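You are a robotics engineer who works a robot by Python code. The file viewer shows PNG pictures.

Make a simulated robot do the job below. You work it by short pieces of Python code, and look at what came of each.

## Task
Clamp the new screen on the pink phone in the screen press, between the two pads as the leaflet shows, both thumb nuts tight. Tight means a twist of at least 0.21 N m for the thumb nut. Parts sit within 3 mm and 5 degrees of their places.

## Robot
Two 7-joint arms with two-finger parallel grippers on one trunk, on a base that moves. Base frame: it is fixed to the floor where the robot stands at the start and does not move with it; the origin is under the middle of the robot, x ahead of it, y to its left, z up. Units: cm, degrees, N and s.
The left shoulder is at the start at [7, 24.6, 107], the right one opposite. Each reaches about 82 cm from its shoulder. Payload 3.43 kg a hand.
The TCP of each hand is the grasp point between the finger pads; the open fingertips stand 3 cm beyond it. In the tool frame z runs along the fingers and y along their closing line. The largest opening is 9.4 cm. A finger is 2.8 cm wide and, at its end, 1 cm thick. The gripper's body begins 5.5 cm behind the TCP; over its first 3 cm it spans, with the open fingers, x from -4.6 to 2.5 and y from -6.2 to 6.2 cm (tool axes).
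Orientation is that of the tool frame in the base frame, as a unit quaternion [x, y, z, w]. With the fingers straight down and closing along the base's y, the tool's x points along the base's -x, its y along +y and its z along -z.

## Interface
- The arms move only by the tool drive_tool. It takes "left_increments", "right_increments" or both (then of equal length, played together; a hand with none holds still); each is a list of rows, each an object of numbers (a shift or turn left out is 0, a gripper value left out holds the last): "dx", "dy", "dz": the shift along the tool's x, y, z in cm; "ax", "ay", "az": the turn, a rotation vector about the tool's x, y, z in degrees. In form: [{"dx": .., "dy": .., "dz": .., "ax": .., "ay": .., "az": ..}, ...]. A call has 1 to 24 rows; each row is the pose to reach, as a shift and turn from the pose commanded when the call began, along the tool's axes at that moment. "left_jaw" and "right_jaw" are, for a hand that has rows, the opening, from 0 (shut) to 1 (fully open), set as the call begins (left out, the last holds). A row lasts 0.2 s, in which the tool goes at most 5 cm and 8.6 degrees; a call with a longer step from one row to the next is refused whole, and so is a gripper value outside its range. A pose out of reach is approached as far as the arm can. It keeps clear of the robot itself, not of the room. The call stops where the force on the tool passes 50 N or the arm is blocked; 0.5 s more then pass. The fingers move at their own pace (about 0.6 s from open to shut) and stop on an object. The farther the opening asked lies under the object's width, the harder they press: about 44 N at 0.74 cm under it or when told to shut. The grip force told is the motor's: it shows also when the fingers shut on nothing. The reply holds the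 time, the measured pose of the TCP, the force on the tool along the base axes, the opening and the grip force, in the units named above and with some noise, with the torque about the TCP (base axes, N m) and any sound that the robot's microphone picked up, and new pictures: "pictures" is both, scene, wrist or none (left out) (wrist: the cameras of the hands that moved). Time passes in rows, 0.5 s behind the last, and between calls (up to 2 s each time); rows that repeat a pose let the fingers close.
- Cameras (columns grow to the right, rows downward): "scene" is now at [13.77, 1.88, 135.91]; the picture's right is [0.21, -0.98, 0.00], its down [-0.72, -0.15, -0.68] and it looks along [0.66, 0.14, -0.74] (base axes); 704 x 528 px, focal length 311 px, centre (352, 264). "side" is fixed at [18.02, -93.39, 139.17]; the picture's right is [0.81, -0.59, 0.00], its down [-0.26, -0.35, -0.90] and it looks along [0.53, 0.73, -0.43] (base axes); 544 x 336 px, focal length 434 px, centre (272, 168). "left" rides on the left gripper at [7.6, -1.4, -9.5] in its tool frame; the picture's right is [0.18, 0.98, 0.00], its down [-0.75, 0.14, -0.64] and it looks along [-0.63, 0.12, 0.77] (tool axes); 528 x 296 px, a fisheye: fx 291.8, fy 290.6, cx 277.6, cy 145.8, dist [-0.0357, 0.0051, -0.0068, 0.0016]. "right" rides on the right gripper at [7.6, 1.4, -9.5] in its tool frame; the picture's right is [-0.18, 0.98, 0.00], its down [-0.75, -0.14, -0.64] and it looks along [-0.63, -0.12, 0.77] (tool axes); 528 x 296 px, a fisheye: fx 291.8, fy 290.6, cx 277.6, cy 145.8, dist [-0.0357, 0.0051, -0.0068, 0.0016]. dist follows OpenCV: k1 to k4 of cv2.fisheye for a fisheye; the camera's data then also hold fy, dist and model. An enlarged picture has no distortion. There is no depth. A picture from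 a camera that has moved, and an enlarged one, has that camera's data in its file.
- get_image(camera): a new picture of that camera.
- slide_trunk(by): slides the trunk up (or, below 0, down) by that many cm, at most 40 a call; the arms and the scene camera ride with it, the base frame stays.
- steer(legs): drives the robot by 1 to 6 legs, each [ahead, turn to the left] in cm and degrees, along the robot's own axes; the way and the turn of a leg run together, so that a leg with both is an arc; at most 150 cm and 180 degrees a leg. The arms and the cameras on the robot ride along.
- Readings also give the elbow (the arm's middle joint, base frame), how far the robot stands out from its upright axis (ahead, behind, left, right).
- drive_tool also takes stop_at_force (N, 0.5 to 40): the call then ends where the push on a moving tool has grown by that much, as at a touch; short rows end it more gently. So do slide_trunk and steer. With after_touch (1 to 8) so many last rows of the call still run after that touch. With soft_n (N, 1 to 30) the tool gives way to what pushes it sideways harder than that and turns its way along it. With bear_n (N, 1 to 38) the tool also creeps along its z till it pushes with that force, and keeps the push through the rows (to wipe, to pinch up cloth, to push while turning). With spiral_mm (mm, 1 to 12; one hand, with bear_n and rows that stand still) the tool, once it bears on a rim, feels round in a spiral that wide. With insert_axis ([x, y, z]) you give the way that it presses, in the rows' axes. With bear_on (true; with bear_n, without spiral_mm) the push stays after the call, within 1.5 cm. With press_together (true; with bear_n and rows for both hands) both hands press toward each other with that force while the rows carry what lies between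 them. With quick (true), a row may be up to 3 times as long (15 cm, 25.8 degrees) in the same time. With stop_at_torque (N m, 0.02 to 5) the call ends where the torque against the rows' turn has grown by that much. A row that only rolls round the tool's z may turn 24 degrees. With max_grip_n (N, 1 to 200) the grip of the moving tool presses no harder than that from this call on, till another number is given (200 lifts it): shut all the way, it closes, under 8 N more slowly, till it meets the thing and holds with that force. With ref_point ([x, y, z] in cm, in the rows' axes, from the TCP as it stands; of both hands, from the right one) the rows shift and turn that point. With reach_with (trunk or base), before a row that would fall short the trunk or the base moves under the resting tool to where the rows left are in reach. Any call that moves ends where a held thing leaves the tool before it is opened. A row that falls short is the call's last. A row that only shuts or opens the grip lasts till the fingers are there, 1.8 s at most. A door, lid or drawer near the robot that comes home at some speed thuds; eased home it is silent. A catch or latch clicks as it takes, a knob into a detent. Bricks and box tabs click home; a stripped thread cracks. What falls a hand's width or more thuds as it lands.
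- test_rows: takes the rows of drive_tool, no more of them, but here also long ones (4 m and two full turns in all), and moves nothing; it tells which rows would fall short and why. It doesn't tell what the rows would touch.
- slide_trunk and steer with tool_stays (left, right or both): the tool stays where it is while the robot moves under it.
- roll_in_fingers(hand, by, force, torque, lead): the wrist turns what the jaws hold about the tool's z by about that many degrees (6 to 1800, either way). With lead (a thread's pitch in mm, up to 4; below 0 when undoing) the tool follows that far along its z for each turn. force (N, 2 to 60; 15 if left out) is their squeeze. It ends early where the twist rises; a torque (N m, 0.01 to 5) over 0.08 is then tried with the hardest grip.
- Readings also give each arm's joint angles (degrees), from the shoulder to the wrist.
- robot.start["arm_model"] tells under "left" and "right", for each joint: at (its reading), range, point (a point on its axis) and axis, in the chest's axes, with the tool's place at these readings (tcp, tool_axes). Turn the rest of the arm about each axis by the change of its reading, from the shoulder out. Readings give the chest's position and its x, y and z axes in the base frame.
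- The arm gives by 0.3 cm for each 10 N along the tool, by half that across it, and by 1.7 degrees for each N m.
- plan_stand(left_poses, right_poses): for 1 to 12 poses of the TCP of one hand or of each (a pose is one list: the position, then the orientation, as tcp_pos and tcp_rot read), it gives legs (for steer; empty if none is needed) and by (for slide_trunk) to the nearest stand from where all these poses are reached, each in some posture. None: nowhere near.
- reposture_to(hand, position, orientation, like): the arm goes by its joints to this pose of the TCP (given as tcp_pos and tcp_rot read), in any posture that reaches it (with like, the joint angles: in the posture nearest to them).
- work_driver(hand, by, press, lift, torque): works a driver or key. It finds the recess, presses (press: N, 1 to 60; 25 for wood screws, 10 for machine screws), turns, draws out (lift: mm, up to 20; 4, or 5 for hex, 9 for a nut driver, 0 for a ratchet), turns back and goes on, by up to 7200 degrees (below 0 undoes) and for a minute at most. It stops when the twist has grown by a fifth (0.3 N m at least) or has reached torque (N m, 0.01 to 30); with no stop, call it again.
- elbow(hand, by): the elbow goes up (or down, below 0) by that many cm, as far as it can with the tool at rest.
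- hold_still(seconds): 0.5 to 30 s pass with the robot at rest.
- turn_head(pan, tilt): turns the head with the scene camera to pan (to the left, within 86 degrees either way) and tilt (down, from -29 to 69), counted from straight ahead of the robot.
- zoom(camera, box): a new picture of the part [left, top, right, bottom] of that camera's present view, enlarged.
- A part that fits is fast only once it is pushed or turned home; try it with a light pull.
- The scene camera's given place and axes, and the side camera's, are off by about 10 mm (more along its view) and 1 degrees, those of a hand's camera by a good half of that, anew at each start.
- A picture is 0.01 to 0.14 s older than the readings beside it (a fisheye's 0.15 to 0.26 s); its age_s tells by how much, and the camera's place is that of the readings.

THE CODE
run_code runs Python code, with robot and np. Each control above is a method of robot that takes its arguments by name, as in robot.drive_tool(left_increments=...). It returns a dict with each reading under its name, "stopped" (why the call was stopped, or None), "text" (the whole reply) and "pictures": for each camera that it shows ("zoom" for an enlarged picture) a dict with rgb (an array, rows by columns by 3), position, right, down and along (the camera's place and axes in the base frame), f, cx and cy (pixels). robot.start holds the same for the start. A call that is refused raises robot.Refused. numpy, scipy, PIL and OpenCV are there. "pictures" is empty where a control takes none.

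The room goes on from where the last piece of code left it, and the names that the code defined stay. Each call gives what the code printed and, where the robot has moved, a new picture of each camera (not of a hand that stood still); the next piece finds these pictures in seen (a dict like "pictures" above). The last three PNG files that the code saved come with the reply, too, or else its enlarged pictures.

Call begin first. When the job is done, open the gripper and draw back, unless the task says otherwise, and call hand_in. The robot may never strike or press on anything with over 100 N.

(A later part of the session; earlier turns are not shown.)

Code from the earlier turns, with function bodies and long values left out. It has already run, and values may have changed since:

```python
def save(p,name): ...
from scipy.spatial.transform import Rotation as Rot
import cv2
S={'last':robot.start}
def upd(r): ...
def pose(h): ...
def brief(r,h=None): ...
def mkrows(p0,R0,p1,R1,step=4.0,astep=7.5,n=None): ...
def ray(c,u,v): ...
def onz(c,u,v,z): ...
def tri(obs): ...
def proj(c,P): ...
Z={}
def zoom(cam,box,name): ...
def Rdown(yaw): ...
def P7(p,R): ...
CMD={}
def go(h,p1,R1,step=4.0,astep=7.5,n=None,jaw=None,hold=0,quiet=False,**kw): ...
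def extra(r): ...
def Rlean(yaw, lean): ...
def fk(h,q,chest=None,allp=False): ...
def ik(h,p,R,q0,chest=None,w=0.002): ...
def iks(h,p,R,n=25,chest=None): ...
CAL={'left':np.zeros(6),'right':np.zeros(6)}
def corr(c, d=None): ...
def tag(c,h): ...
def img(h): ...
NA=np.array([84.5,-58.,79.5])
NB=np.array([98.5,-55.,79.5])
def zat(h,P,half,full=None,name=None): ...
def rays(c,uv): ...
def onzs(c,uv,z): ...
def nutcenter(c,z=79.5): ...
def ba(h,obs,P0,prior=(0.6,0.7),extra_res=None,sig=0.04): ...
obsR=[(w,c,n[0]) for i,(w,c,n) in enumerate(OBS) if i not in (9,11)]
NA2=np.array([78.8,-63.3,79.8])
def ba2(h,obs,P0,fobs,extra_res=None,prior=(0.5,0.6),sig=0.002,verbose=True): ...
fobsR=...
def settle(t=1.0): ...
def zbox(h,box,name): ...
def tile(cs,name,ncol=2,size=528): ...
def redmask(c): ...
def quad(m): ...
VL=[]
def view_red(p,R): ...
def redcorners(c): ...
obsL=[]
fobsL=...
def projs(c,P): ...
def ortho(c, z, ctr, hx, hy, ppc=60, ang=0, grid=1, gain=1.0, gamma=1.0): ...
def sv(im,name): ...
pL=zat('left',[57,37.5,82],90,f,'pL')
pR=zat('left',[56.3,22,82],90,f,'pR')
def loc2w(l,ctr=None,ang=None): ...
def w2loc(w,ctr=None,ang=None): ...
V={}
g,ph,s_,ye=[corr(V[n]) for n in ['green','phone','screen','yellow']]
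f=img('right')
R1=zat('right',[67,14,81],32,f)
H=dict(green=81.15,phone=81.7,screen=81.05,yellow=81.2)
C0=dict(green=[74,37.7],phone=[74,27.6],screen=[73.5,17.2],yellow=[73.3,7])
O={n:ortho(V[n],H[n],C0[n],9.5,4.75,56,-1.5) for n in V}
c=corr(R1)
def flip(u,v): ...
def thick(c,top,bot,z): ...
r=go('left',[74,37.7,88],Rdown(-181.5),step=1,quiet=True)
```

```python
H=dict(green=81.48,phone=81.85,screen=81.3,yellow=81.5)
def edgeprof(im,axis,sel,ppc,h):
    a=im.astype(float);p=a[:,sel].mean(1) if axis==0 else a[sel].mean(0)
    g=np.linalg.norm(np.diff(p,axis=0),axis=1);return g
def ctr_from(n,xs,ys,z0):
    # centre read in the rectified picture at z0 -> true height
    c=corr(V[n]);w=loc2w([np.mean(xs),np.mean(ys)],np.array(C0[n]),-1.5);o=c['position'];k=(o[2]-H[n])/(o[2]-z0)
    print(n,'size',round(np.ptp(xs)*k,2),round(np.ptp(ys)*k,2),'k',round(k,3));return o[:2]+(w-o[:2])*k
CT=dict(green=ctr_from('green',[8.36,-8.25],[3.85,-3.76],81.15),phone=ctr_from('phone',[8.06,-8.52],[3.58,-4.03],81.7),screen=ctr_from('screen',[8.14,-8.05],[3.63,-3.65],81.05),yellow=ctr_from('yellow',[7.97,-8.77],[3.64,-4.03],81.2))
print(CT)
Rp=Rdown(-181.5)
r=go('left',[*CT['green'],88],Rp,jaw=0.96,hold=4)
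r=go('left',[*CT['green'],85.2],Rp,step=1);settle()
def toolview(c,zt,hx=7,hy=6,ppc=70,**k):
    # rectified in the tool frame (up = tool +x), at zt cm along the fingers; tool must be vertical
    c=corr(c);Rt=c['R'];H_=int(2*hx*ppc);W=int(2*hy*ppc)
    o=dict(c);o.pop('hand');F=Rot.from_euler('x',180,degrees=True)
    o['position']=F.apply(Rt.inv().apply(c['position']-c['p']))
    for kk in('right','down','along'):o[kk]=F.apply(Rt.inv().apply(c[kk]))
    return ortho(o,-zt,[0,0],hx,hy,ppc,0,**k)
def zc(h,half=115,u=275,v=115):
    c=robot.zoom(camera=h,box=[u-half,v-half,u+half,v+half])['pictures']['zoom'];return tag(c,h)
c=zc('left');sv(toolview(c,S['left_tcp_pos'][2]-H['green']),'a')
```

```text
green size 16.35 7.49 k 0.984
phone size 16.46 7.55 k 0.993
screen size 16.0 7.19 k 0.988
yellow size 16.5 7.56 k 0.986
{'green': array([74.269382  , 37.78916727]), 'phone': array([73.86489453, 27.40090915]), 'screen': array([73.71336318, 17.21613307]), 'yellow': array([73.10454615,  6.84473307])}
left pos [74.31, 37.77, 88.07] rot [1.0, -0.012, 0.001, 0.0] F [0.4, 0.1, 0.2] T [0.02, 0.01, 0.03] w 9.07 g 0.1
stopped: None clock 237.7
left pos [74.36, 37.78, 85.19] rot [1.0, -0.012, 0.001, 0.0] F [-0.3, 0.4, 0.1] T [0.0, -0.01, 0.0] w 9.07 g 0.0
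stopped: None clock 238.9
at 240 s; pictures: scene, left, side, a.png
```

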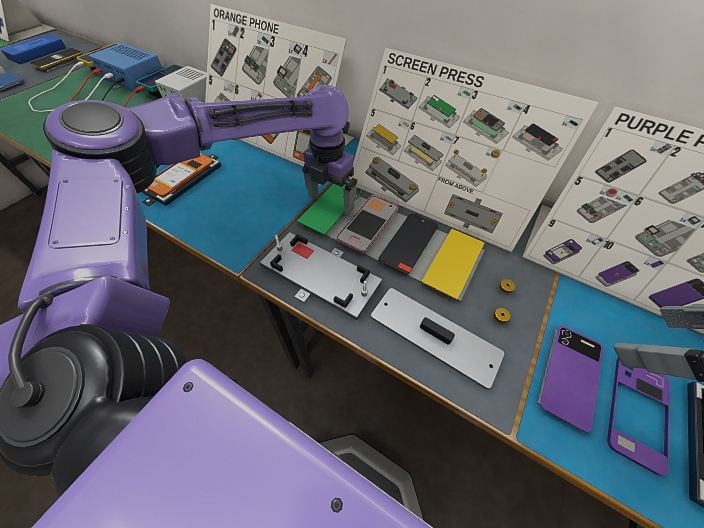

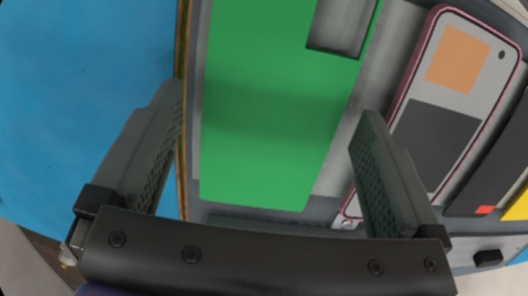

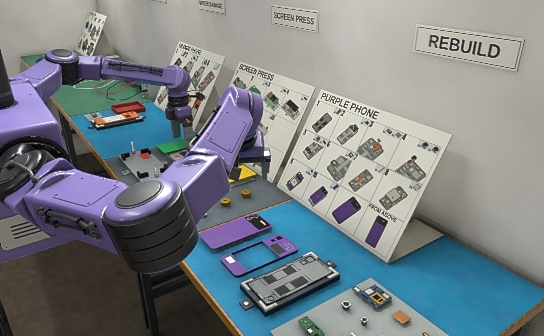

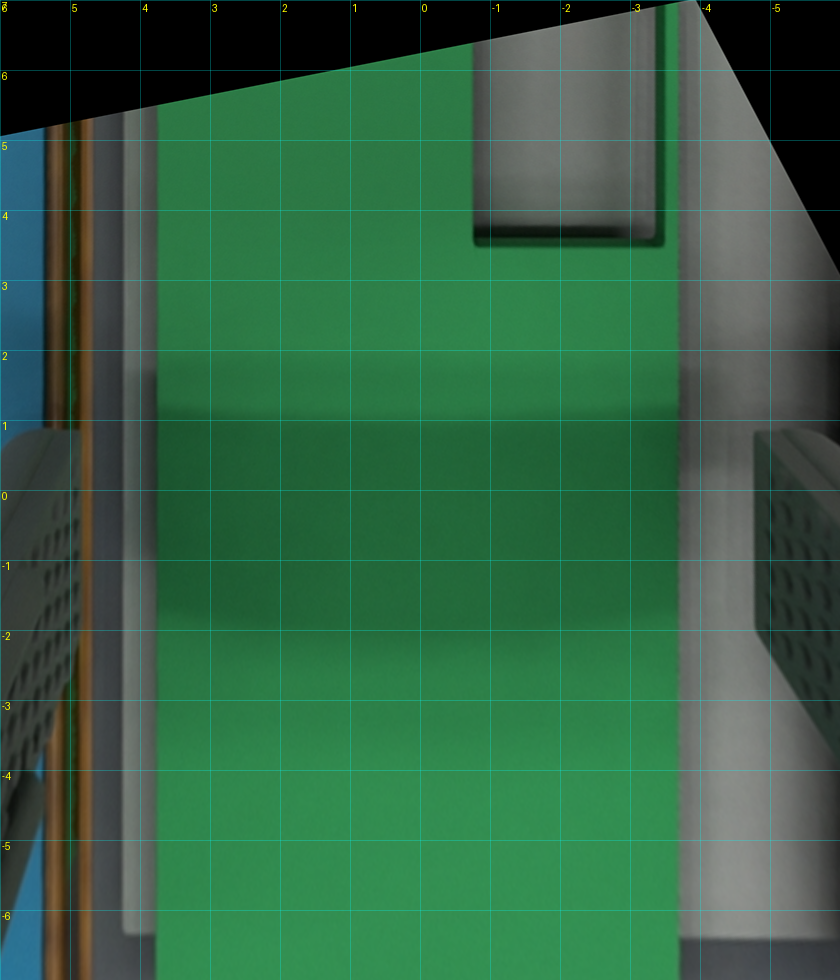

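```python
c=zc('left',140,275,140);sv(toolview(c,S['left_tcp_pos'][2]-H['green'],9.5,6,56),'a');print(S['left_tcp_pos'])
```

```text
[74.37, 37.78, 85.18]
at 240 s; pictures: a.png
```

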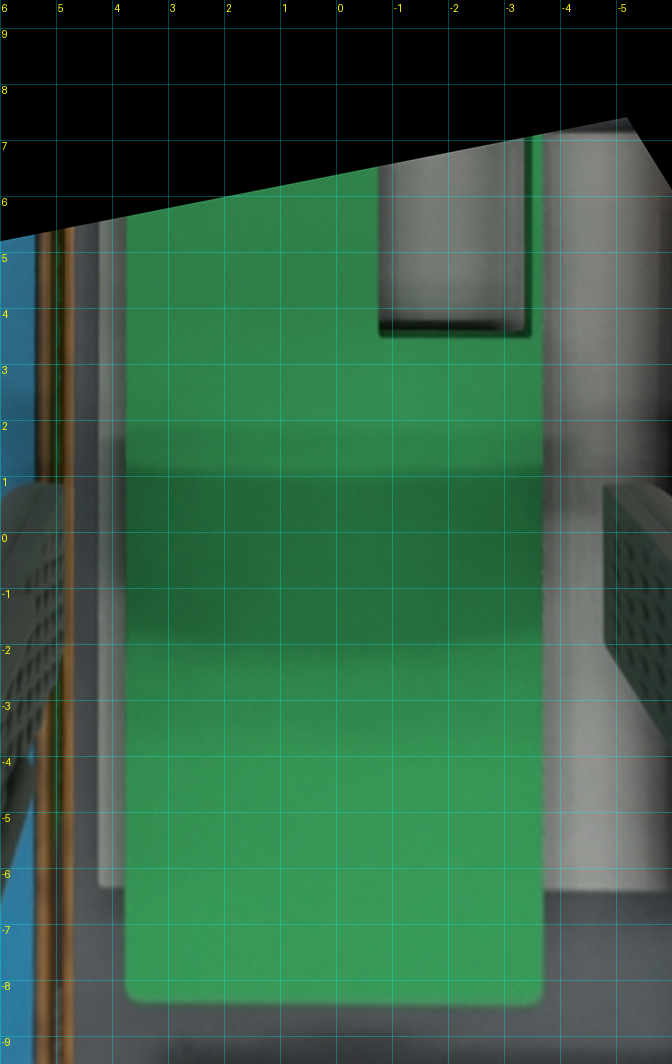

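```python
def grip(h,force,rows=6):
    p,R=CMD.get(h) or pose(h)
    return go(h,p,R,jaw=0.0,max_grip_n=force,hold=rows)
g0=np.r_[loc2w([-1.0,0.03],np.array([74.1,37.79]),-1.5),83.92]
r=go('left',g0+[0,0,1.2],Rp,step=1,quiet=True)
r=go('left',g0,Rp,step=0.3,stop_at_force=4)
r=grip('left',18)
r=go('left',g0+[0,0,2],Rp,step=0.5);r=settle();brief(r,'left')
c=zc('left',140,275,140);sv(toolview(c,2.45,9.5,6,56),'a')
zbox('left',[310,85,390,165],'b');zbox('left',[155,60,235,140],'c')
```

```text
left pos [73.1, 37.84, 83.91] rot [1.0, -0.012, 0.001, 0.0] F [-0.4, 1.1, -0.5] T [0.01, -0.04, -0.01] w 9.07 g 0.0
stopped: None clock 242.2
left pos [73.11, 37.84, 83.96] rot [1.0, -0.012, 0.001, 0.0] F [0.2, -0.7, 0.1] T [-0.02, 0.01, 0.03] w 7.5 g 15.9
stopped: None clock 244.6
left pos [73.05, 37.79, 85.99] rot [1.0, -0.012, 0.001, 0.0] F [-0.3, 0.2, -0.6] T [0.02, 0.0, 0.0] w 7.5 g 15.7
stopped: None clock 246.1
left pos [73.07, 37.76, 86.03] rot [1.0, -0.012, 0.001, 0.0] F [0.7, 0.0, -0.2] T [0.0, 0.02, 0.02] w 7.5 g 15.8
stopped: None clock 247.1
at 247 s; pictures: scene, left, side, a.png, b.png, c.png
```

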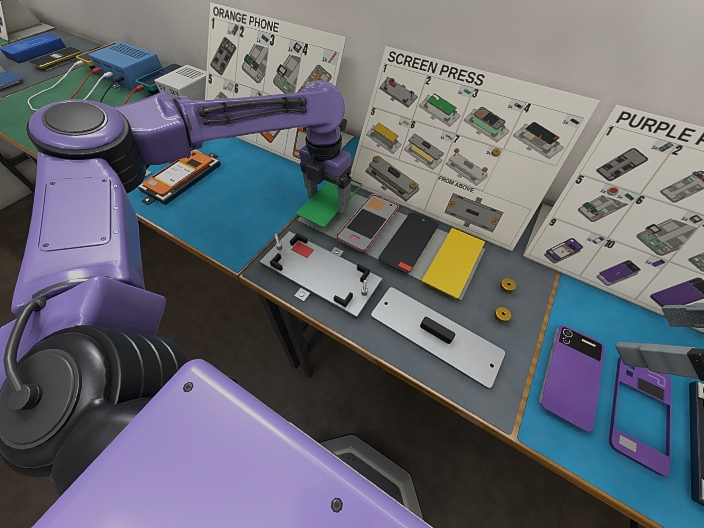

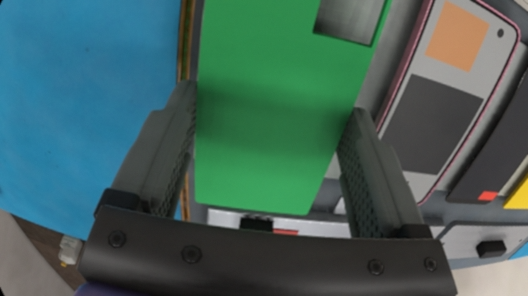

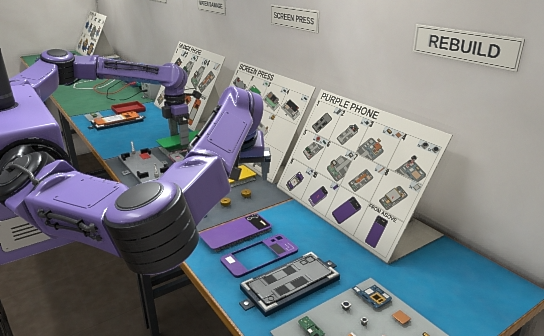

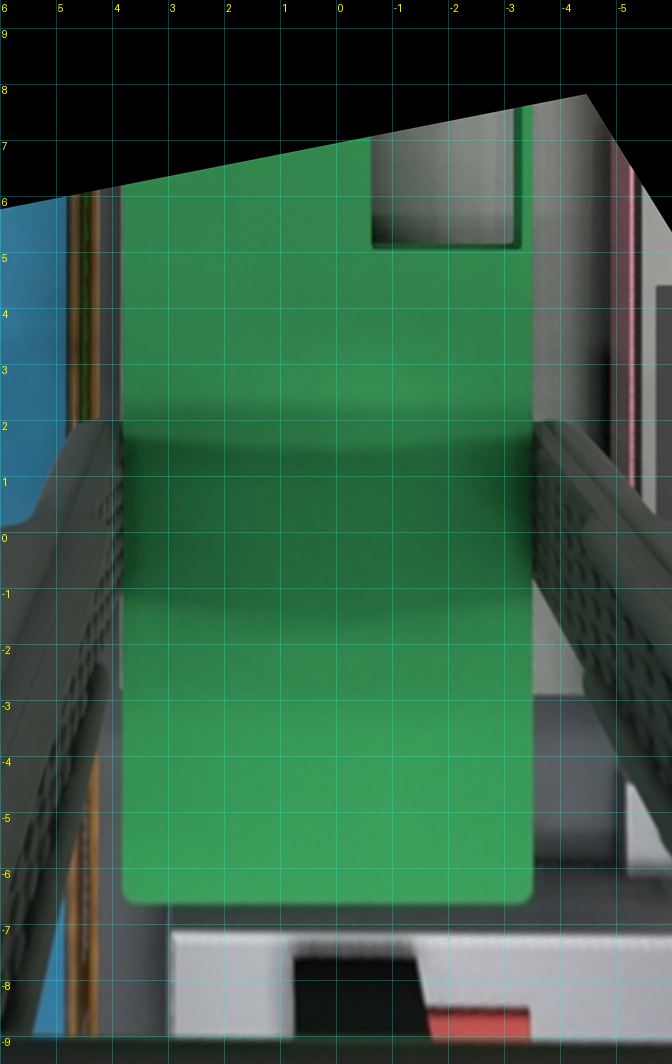

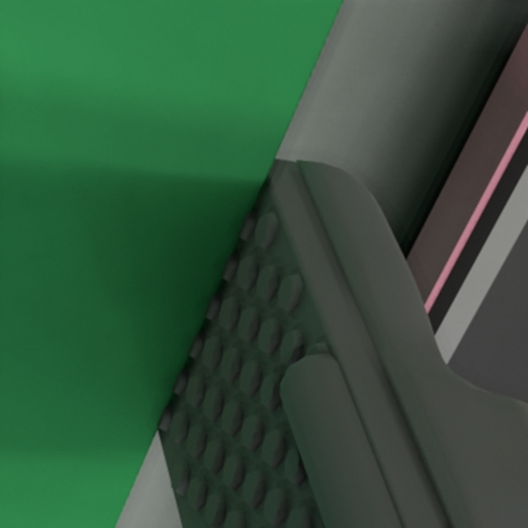

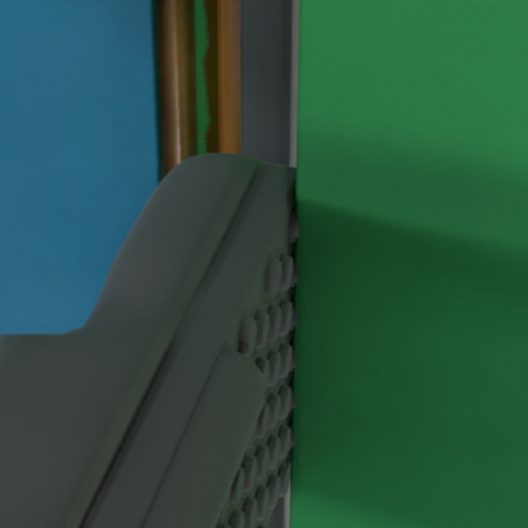

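```python
for cc in [Z['lfL'],Z['lfR'],pL,pR,V['green'],V['phone'],V['screen'],c,Z['b'],Z['c']]+[x[0] for x in VL]:
    Ri=cc['R'].inv();print(Ri.apply(cc['position']-cc['p']).round(3),Ri.apply(cc['along']).round(4),Ri.apply(cc['right']).round(4),cc['f'],cc['cx'],cc['cy'])
r=robot.get_image(camera='left');print(r.keys(),r['text'])
```

```text
[ 7.533 -1.361 -9.499] [-0.6308  0.1198  0.7666] [ 0.1841  0.9829 -0.0021] 1542.5 864.2 569.5
[ 7.533 -1.361 -9.499] [-0.6308  0.1198  0.7666] [ 0.1841  0.9829 -0.0021] 1662.7 -302.7 364.0
[ 7.594 -1.487 -9.478] [-0.632   0.1189  0.7658] [ 0.1831  0.983  -0.0017] 742.4 249.8 433.5
[ 7.796 -1.427 -9.621] [-0.6289  0.1176  0.7685] [1.844e-01 9.828e-01 5.000e-04] 742.4 268.9 433.2
[ 7.58  -1.539 -9.496] [-0.6302  0.119   0.7673] [ 1.849e-01  9.827e-01 -5.000e-04] 624.9 299.3 375.2
[ 7.648 -1.335 -9.494] [-0.6309  0.1176  0.7668] [ 1.829e-01  9.831e-01 -3.000e-04] 624.9 299.3 375.2
[ 7.765 -1.458 -9.514] [-0.6312  0.1151  0.7671] [0.1817 0.9833 0.002 ] 625.9 302.1 372.6
[ 7.776 -1.447 -9.344] [-0.6314  0.1184  0.7663] [ 0.1815  0.9834 -0.0026] 447.7 269.7 277.3
[ 7.776 -1.447 -9.344] [-0.6314  0.1184  0.7663] [ 0.1815  0.9834 -0.0026] 1740.6 -194.8 399.0
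[ 7.776 -1.447 -9.344] [-0.6314  0.1184  0.7663] [ 0.1815  0.9834 -0.0026] 1653.2 771.0 551.6
[ 7.668 -1.474 -9.514] [-0.6338  0.1207  0.764 ] [ 0.1848  0.9827 -0.0019] 1524.1 250.2 652.8
[ 7.661 -1.254 -9.625] [-0.6309  0.1177  0.7669] [1.838e-01 9.829e-01 3.000e-04] 1290.3 242.2 544.9
[ 7.638 -1.394 -9.464] [-0.6335  0.1188  0.7645] [1.846e-01 9.827e-01 3.000e-04] 1792.0 318.4 281.4
[ 7.508 -1.264 -9.364] [-0.6311  0.1191  0.7665] [ 1.848e-01  9.827e-01 -5.000e-04] 1717.2 261.0 776.4
[ 7.574 -1.556 -9.554] [-0.6306  0.1206  0.7667] [ 0.1843  0.9829 -0.0031] 1462.3 201.1 617.6
[ 7.665 -1.29  -9.43 ] [-0.6308  0.1191  0.7667] [ 1.851e-01  9.828e-01 -3.000e-04] 1249.8 237.7 608.5
[ 7.485 -1.609 -9.543] [-0.6313  0.118   0.7665] [1.84e-01 9.83e-01 2.00e-04] 1751.1 273.8 640.9
[ 7.64  -1.424 -9.601] [-0.6319  0.1202  0.7656] [ 0.1838  0.9829 -0.0026] 1287.5 156.1 696.5
[ 7.526 -1.467 -9.605] [-0.6313  0.1192  0.7664] [ 1.854e-01  9.827e-01 -1.000e-04] 1422.6 218.5 630.1
[ 7.532 -1.431 -9.603] [-0.6293  0.1182  0.7681] [0.1878 0.9823 0.0027] 1443.9 288.6 537.0
[ 7.512 -1.461 -9.583] [-0.6295  0.1177  0.768 ] [0.1854 0.9827 0.0013] 1792.0 313.5 650.1
[ 7.479 -1.433 -9.513] [-0.6292  0.1176  0.7683] [1.838e-01 9.830e-01 1.000e-04] 1492.6 267.2 501.1
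dict_keys(['stopped', 'text', 'taken', 'pictures']) taken
at 247 s; pictures: none, as the robot has not moved
```

```python
ref=None
for i in range(8):
    r=settle(0.7)
    c=robot.zoom(camera='left',box=[420,0,520,100])['pictures']['zoom']
    g=cv2.cvtColor(c['rgb'],cv2.COLOR_RGB2GRAY).astype(np.float32)
    if ref is None: ref=g
    sh,_=cv2.phaseCorrelate(ref,g)
    print(r['left_tcp_pos'],r['left_tcp_rot'],c['position'],c['along'],np.round(np.array(sh)/c['f']*17,3),r['chest position'])
```

```text
[73.07, 37.76, 86.03] [1.0, -0.012, 0.001, 0.0] [80.86 39.03 95.38] [-0.6326 -0.1033 -0.7676] [0. 0.] [16.87, 2.79, 106.16]
[73.07, 37.76, 86.03] [1.0, -0.012, 0.001, 0.0] [80.86 39.03 95.39] [-0.6325 -0.1033 -0.7676] [-0.001  0.002] [16.87, 2.79, 106.16]
[73.07, 37.76, 86.03] [1.0, -0.012, 0.001, 0.0] [80.86 39.03 95.39] [-0.6325 -0.1033 -0.7676] [-0.001  0.003] [16.87, 2.79, 106.16]
[73.07, 37.76, 86.03] [1.0, -0.012, 0.001, 0.0] [80.86 39.03 95.39] [-0.6325 -0.1033 -0.7676] [0.    0.002] [16.87, 2.79, 106.16]
[73.07, 37.76, 86.03] [1.0, -0.012, 0.001, 0.0] [80.86 39.03 95.39] [-0.6325 -0.1033 -0.7676] [-0.     0.001] [16.87, 2.79, 106.16]
[73.07, 37.76, 86.03] [1.0, -0.012, 0.001, 0.0] [80.86 39.03 95.39] [-0.6325 -0.1033 -0.7676] [-0.     0.001] [16.87, 2.79, 106.16]
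[73.07, 37.76, 86.03] [1.0, -0.012, 0.001, 0.0] [80.86 39.03 95.39] [-0.6325 -0.1033 -0.7676] [0.    0.002] [16.87, 2.79, 106.16]
[73.07, 37.76, 86.03] [1.0, -0.012, 0.001, 0.0] [80.86 39.03 95.39] [-0.6325 -0.1033 -0.7676] [-0.001  0.002] [16.87, 2.79, 106.16]
at 253 s; pictures: scene, side, 313_zoom.png, 315_zoom.png, 317_zoom.png
```

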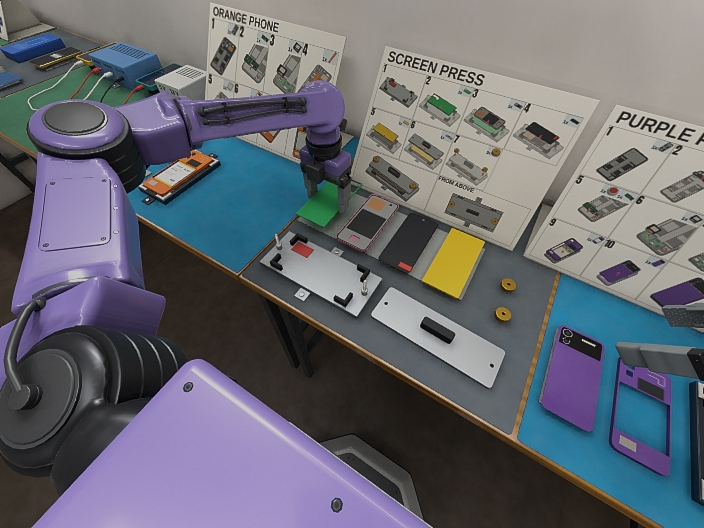

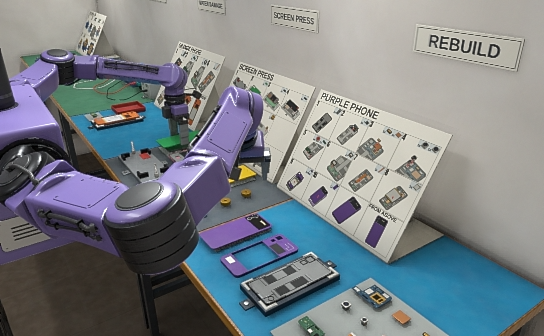

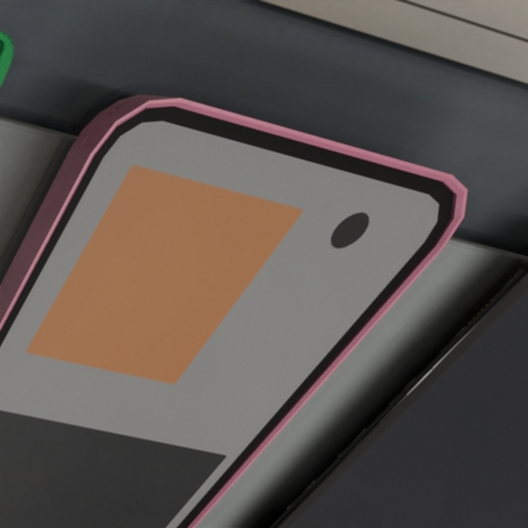

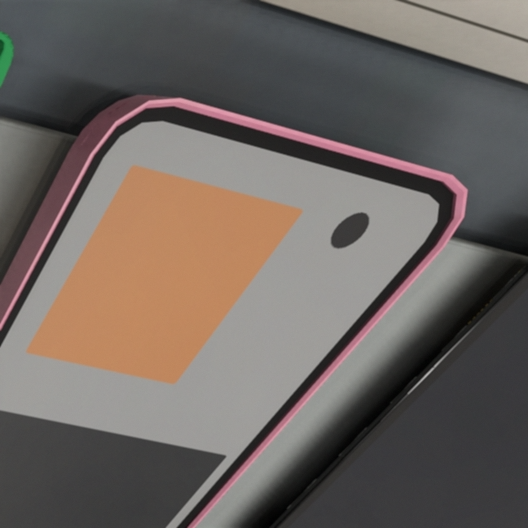

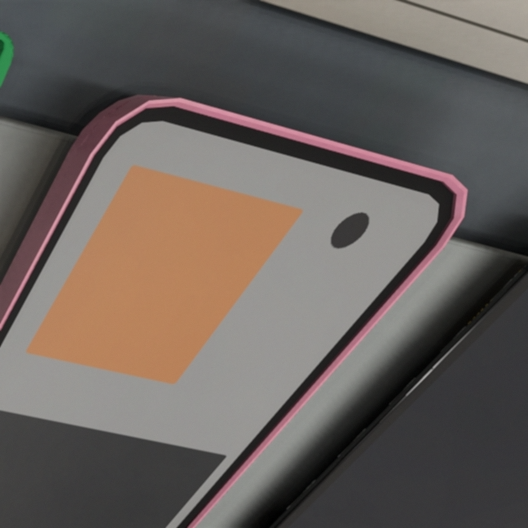

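```python
def camR(c): return Rot.from_matrix(np.array([c['right'],c['down'],c['along']]).T)
allL=[Z['lfL'],pL,pR,*V.values(),Z['b']]+[x[0] for x in VL]
allR=[o[1] for o in obsR]+[Z['rfL'],R1]
NOM={}
for h,al in(('left',allL),('right',allR)):
    t=np.mean([cc['R'].inv().apply(cc['position']-cc['p']) for cc in al],0);Rm=Rot.concatenate([cc['R'].inv()*camR(cc) for cc in al]).mean();NOM[h]=(t,Rm);print(h,t,Rm.as_matrix().T.round(4))
def fuse(c):
    if c.get('fused'):return c
    t,Rm=NOM[c['hand']];Rc=camR(c)*Rm.inv();Rf=Rot.concatenate([Rc,c['R']]).mean(weights=[.6,.4])
    pf=.5*(c['p']+np.array(c['position'])-Rf.apply(t));c['p_read']=c['p'];c['pos_read']=c['position']
    c['p']=pf;c['R']=Rf;c['position']=pf+Rf.apply(t);M=(Rf*Rm).as_matrix();c['right'],c['down'],c['along']=M.T;c['fused']=True;return c
def tag(c,h):
    c['hand']=h;c['p'],c['R']=pose(h);return fuse(c)
for cc in allL+allR+[Z['lfR'],Z['c'],Z['rfR'],Z['rfC']]:fuse(cc)
CAL['left'],pts=ba2('left',obsL,dict(C=np.array([58,33.5,81.45])),fobsL,extra_res=lambda P,d:[(P['C'][2]-81.45)/.07])
CAL['right'],pts=ba2('right',obsR,dict(A=NA,B=NB,A2=NA2),fobsR,extra_res=lambda P,d:[(P['A'][2]-P['B'][2])/.03,(P['A'][2]-P['A2'][2])/.03,(P['A'][2]-81.2)/.1])
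c=zc('left',140,275,140);sv(toolview(c,2.6,9.5,6,56),'a')
```

```text
left [ 7.61178776 -1.42631127 -9.51907045] [[ 1.841e-01  9.829e-01 -4.000e-04]
 [-7.536e-01  1.409e-01 -6.420e-01]
 [-6.310e-01  1.185e-01  7.667e-01]]
right [ 7.57095945  1.48015873 -9.55563682] [[-1.846e-01  9.828e-01  6.000e-04]
 [-7.537e-01 -1.412e-01 -6.418e-01]
 [-6.307e-01 -1.190e-01  7.669e-01]]
cal [ 0.472  0.026  0.379 -0.472  0.148 -0.505  1.346  0.011] sd [0.074 0.062 0.061 0.167 0.204 0.209 0.025 0.028]
res [0.06 0.01 0.13 0.03 0.07 0.03 0.02 0.11 0.06 0.01 0.05 0.02] rms 0.063 fing [0.01 0.03 0.01 0.02]
C [58.21 33.66 81.45] [0.02 0.02 0.05]
cal [-0.836  0.741 -0.009  0.54  -0.177 -0.536  1.387  0.005] sd [0.081 0.072 0.07  0.239 0.299 0.21  0.023 0.028]
res [0.09 0.09 0.12 0.03 0.08 0.09 0.06 0.41 0.04 0.2  0.16 0.05 0.05] rms 0.149 fing [0.02 0.05 0.03 0.05 0.01]
A [ 83.81 -58.34  81.34] [0.03 0.03 0.09]
B [ 96.31 -55.65  81.35] [0.08 0.07 0.09]
A2 [ 77.81 -63.41  81.34] [0.04 0.03 0.09]
at 253 s; pictures: a.png
```

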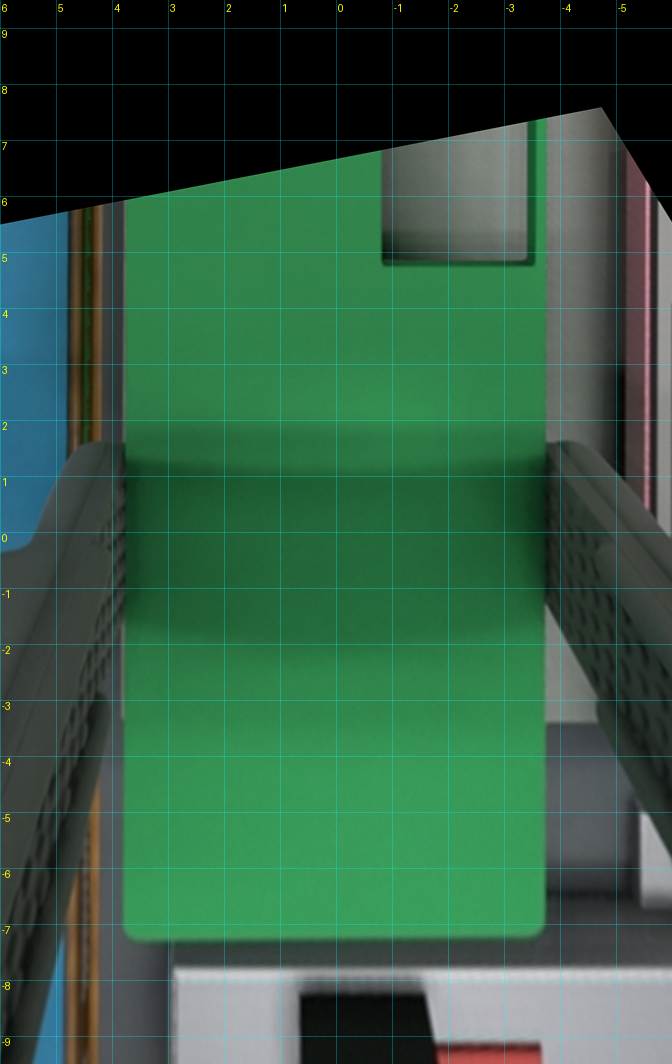

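```python
def colmask(c,kind):
    a=c['rgb'].astype(float)
    if kind=='green': m=(a[...,1]>a[...,0]*1.5)&(a[...,1]>a[...,2]*1.25)&(a[...,1]>50)
    if kind=='yellow': m=(a[...,0]>a[...,2]*2.0)&(a[...,1]>a[...,2]*1.7)&(a[...,0]>110)
    return m.astype(np.uint8)
def contour(m):
    cs,_=cv2.findContours(m,cv2.RETR_EXTERNAL,cv2.CHAIN_APPROX_NONE);return max(cs,key=cv2.contourArea)[:,0].astype(float)
RECT=[]
for n in('green','yellow'):
    k=contour(colmask(V[n],n));P=np.array([w2loc(p,CT[n],-1.5) for p in onzs(corr(V[n]),k,H[n])])
    RECT.append((V[n],H[n],k[(abs(P[:,1]-3.75)<.4)&(abs(P[:,0])<7.3)],k[(abs(P[:,1]+3.75)<.4)&(abs(P[:,0])<7.3)],k[(abs(P[:,0]+8.2)<.4)&(abs(P[:,1])<3.1)]))
def rectang(d):
    out=[]
    for c,z,a,b,e in RECT:
        cc=corr(c,d);A,B,E=[onzs(cc,x,z) for x in(a,b,e)]
        s=[np.degrees(np.polyfit(A[:,0],A[:,1],1)[0]),np.degrees(np.polyfit(B[:,0],B[:,1],1)[0]),-np.degrees(np.polyfit(E[:,1],E[:,0],1)[0])];out.append(s)
    return np.array(out)
print(rectang(CAL['left']))
def ex(P,d):
    s=rectang(d);return np.r_[(P['C'][2]-81.45)/.07,(s[:,0]-s[:,1])/.06,(s[:,2]-s[:,:2].mean(1))/.12]
CAL['left'],pts=ba2('left',obsL,dict(C=np.array([58,33.5,81.45])),fobsL,extra_res=ex);print(rectang(CAL['left']))
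sv(toolview(c,2.55,9.5,6,56),'a')
PC=np.array([57.03,29.92]);PA=-1.45
sv(ortho(pL,81.4,loc2w([0,5]),7.5,8,64,PA,gamma=.6),'b');sv(ortho(pR,81.4,loc2w([0,-8]),6,7,80,PA,gamma=.6),'c')
```

```text
[[-1.78391624 -1.70109173 -1.58797908]
 [-1.75581685 -1.72394738 -1.60163016]]
cal [ 0.437 -0.009  0.37  -0.594  0.255 -0.491  1.344  0.005] sd [0.053 0.045 0.056 0.074 0.105 0.21  0.025 0.026]
res [0.07 0.   0.14 0.01 0.07 0.04 0.01 0.11 0.06 0.   0.05 0.02] rms 0.063 fing [0.02 0.03 0.01 0.03]
C [58.21 33.66 81.44] [0.02 0.02 0.05]
[[-1.79429614 -1.75070689 -1.72779582]
 [-1.76189606 -1.76951703 -1.74788653]]
at 253 s; pictures: a.png, b.png, c.png
```

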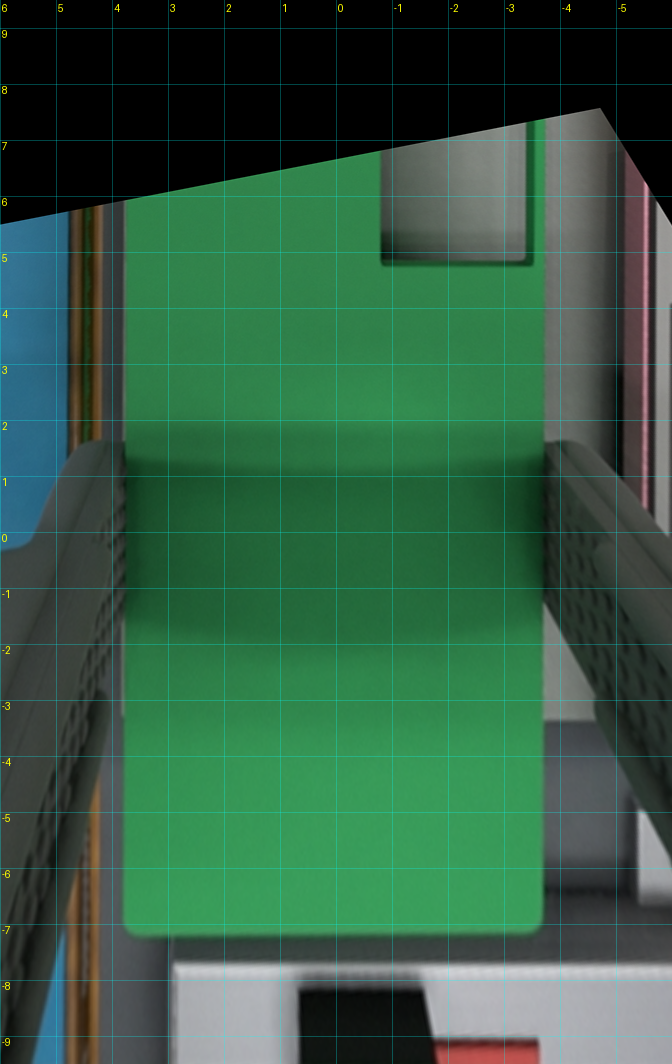

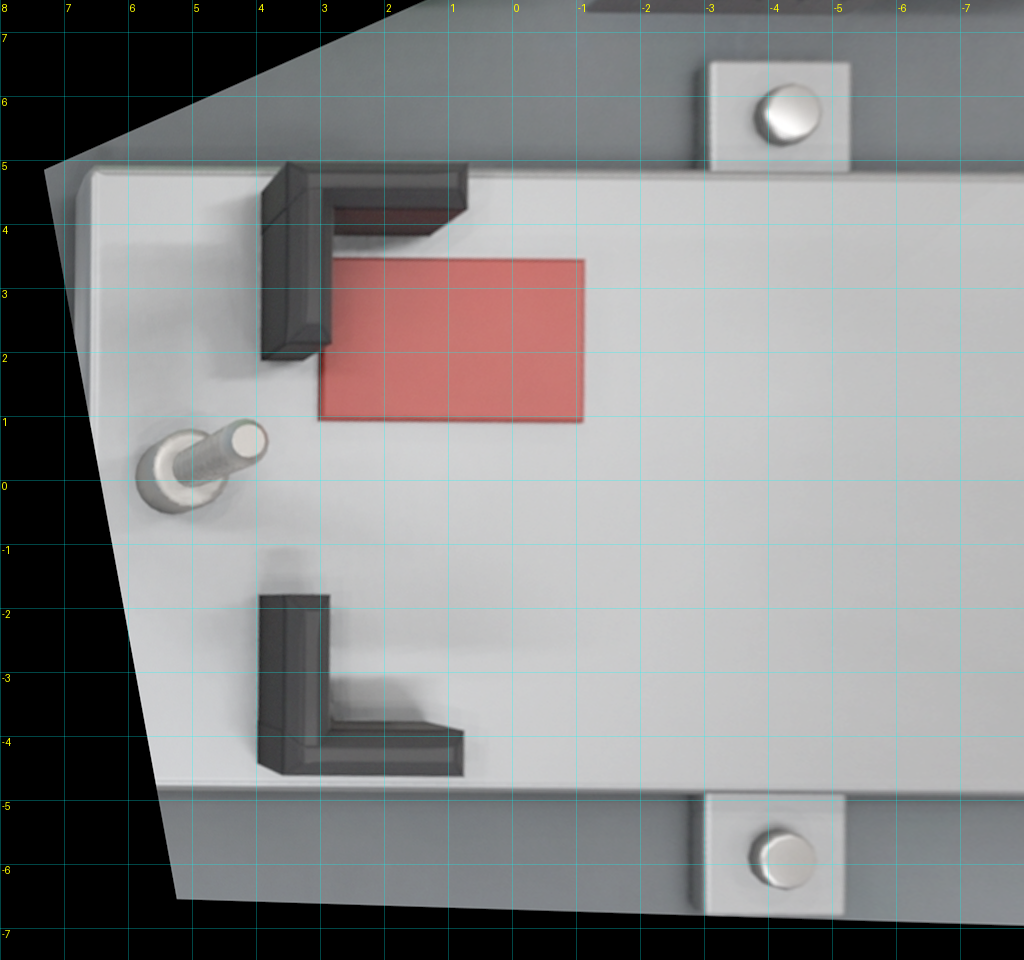

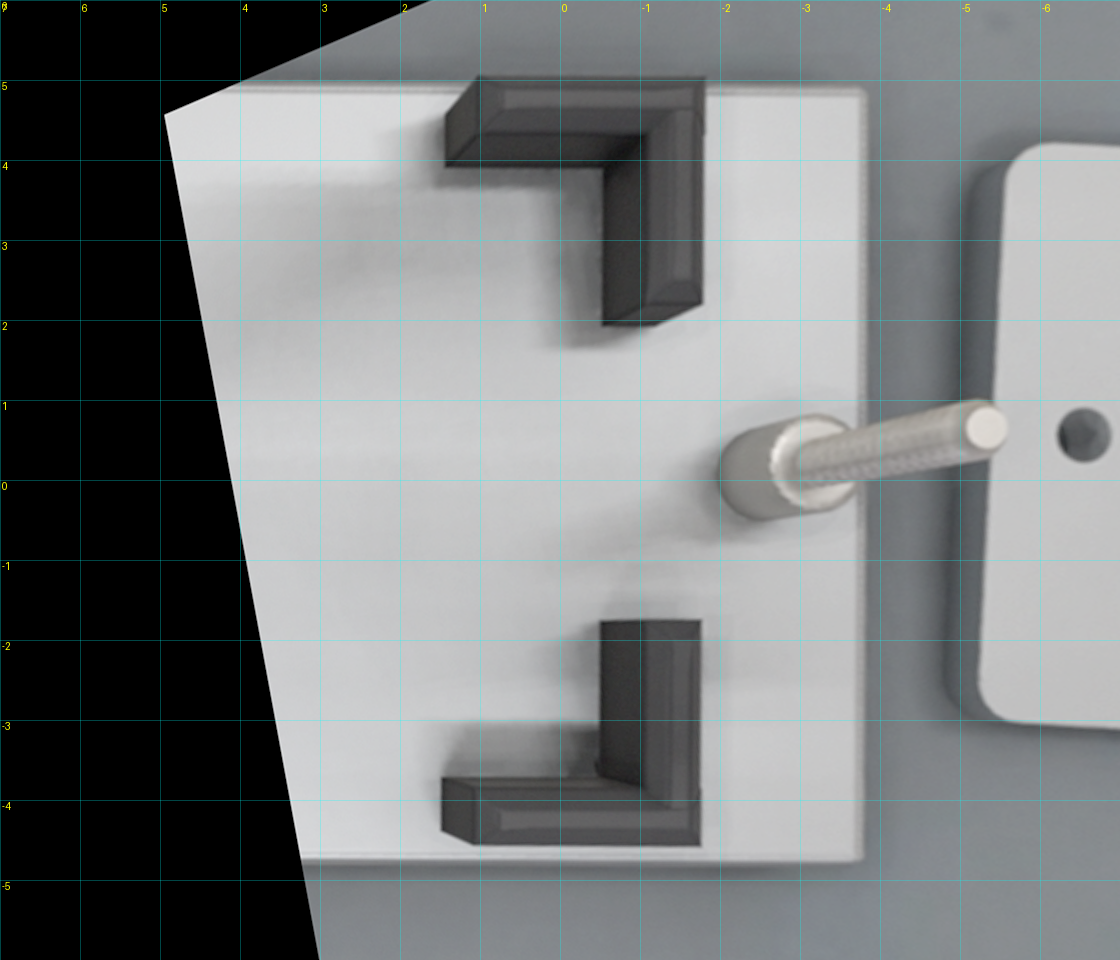

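```python
PC=np.array([57.09,29.80]);PA=-1.7;Rn=Rdown(-90+PA)
r=go('left',g0+[0,0,8],Rp,step=2,quiet=True)
tgt=loc2w([0,-1.0])
r=go('left',[*tgt,92],Rn,step=3,astep=6,quiet=True)
r=go('left',[*tgt,86.6],Rn,step=0.7,stop_at_force=3);r=settle()
c=zc('left',145,275,148);print(c['p'],tgt)
def nestview(c,z,name=None,ctr=(0,0),hx=7,hy=11,ppc=56,**k):
    im=ortho(c,z,loc2w(ctr),hx,hy,ppc,PA,**k)
    if name: sv(im,name)
    return im
nestview(c,81.4,'a',gamma=.7);nestview(c,c['p'][2]-2.55,'b',gamma=.7)
zoom('scene',[255,215,385,325],'c')
```

```text
left pos [57.2, 28.9, 86.59] rot [0.718, 0.696, 0.0, 0.001] F [0.0, -0.3, -0.5] T [0.02, 0.0, -0.03] w 7.5 g 15.3
stopped: None clock 260.2
[57.2048156  28.81168739 86.57462437] [57.06033376 28.80044014]
at 261 s; pictures: scene, left, side, a.png, b.png, c.png
```

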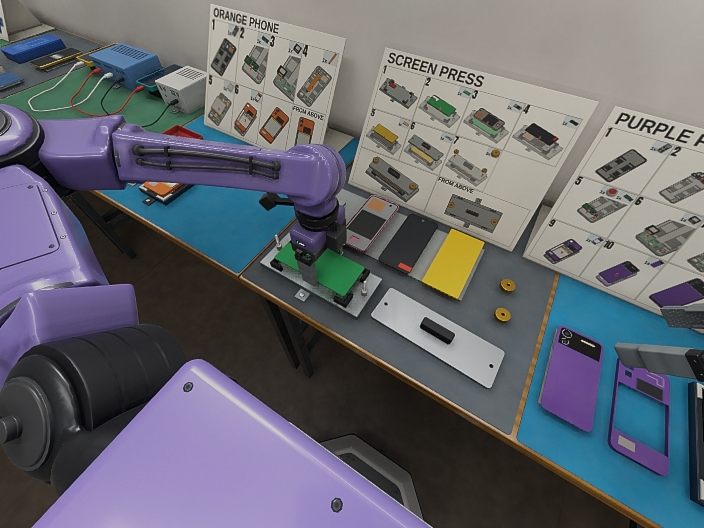

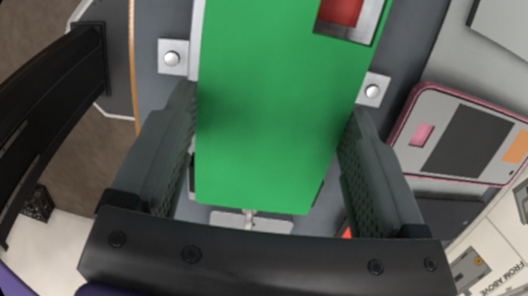

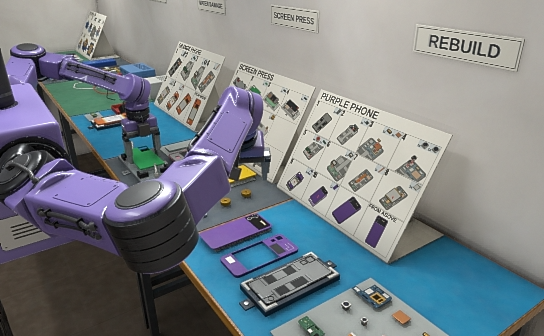

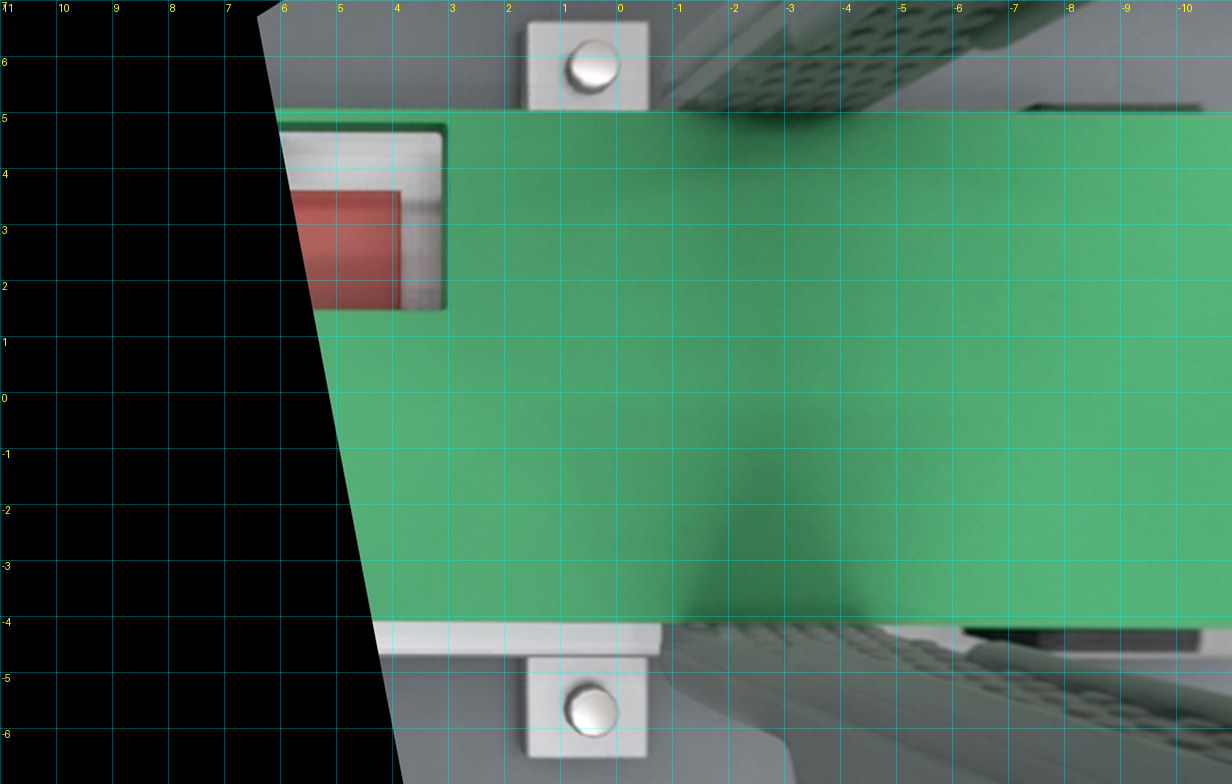

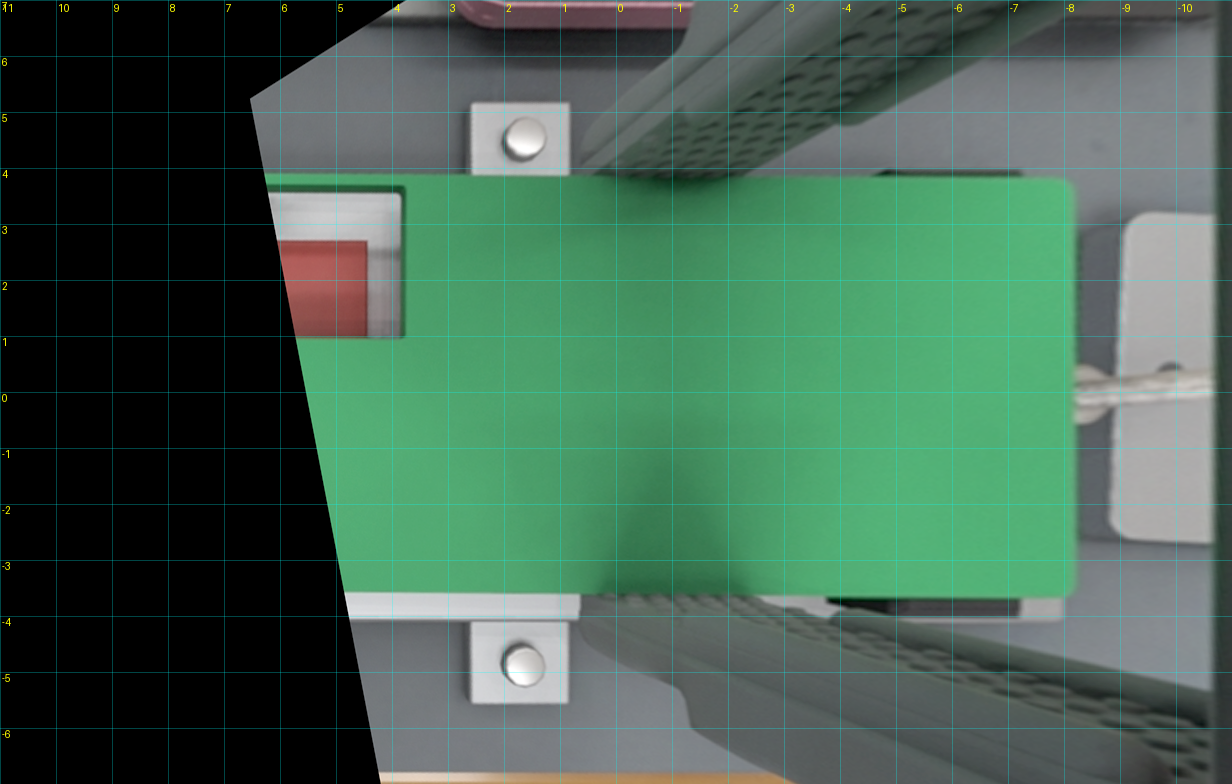

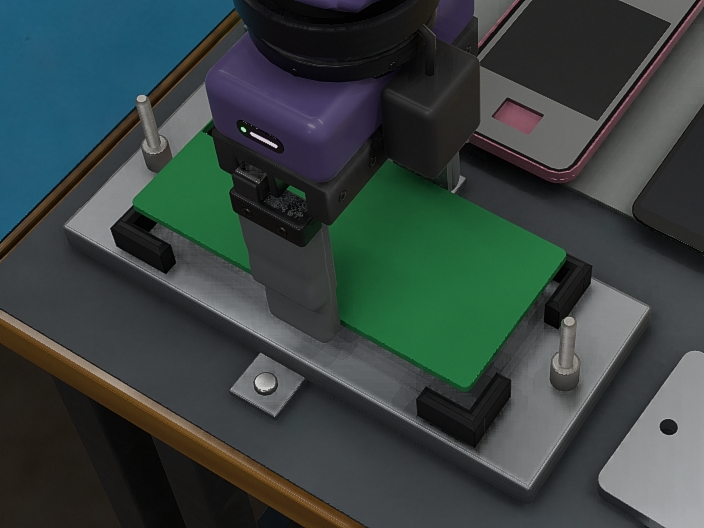

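```python
Rn=Rdown(-90+PA+0.25)
r=go('left',[*tgt,86.6],Rn,quiet=True)
r=go('left',[*tgt,84.2],Rn,step=0.12,stop_at_force=2.5);r=settle();brief(r,'left');print(r['left_mean force'])
c=zc('left',145,275,148);print(c['p'])
nestview(c,81.8,'a',gamma=.7);zoom('scene',[255,215,385,325],'c')
```

```text
left pos [57.1, 28.76, 85.81] rot [0.716, 0.698, 0.0, 0.0] F [-0.5, -0.7, 1.2] T [0.09, -0.07, 0.0] w 7.5 g 15.7
stopped: stopped in row 11 (left hand): the force on the tool changed by as much as was asked; the commanded pose now lies on the row's line, as far along as the tool got clock 264.4
  >> stopped in row 11 (left hand): the force on the tool changed by as much as was asked; the commanded pose now lies on the row's line, as far along as the tool got
left pos [57.11, 28.75, 85.82] rot [0.716, 0.698, -0.001, 0.0] F [0.5, -0.8, 0.4] T [0.06, -0.03, -0.01] w 7.5 g 15.7
stopped: None clock 265.4
[-0.41, -0.55, 0.46]
[57.13944351 28.79666146 85.66132719]
at 265 s; pictures: scene, left, side, a.png, c.png
```

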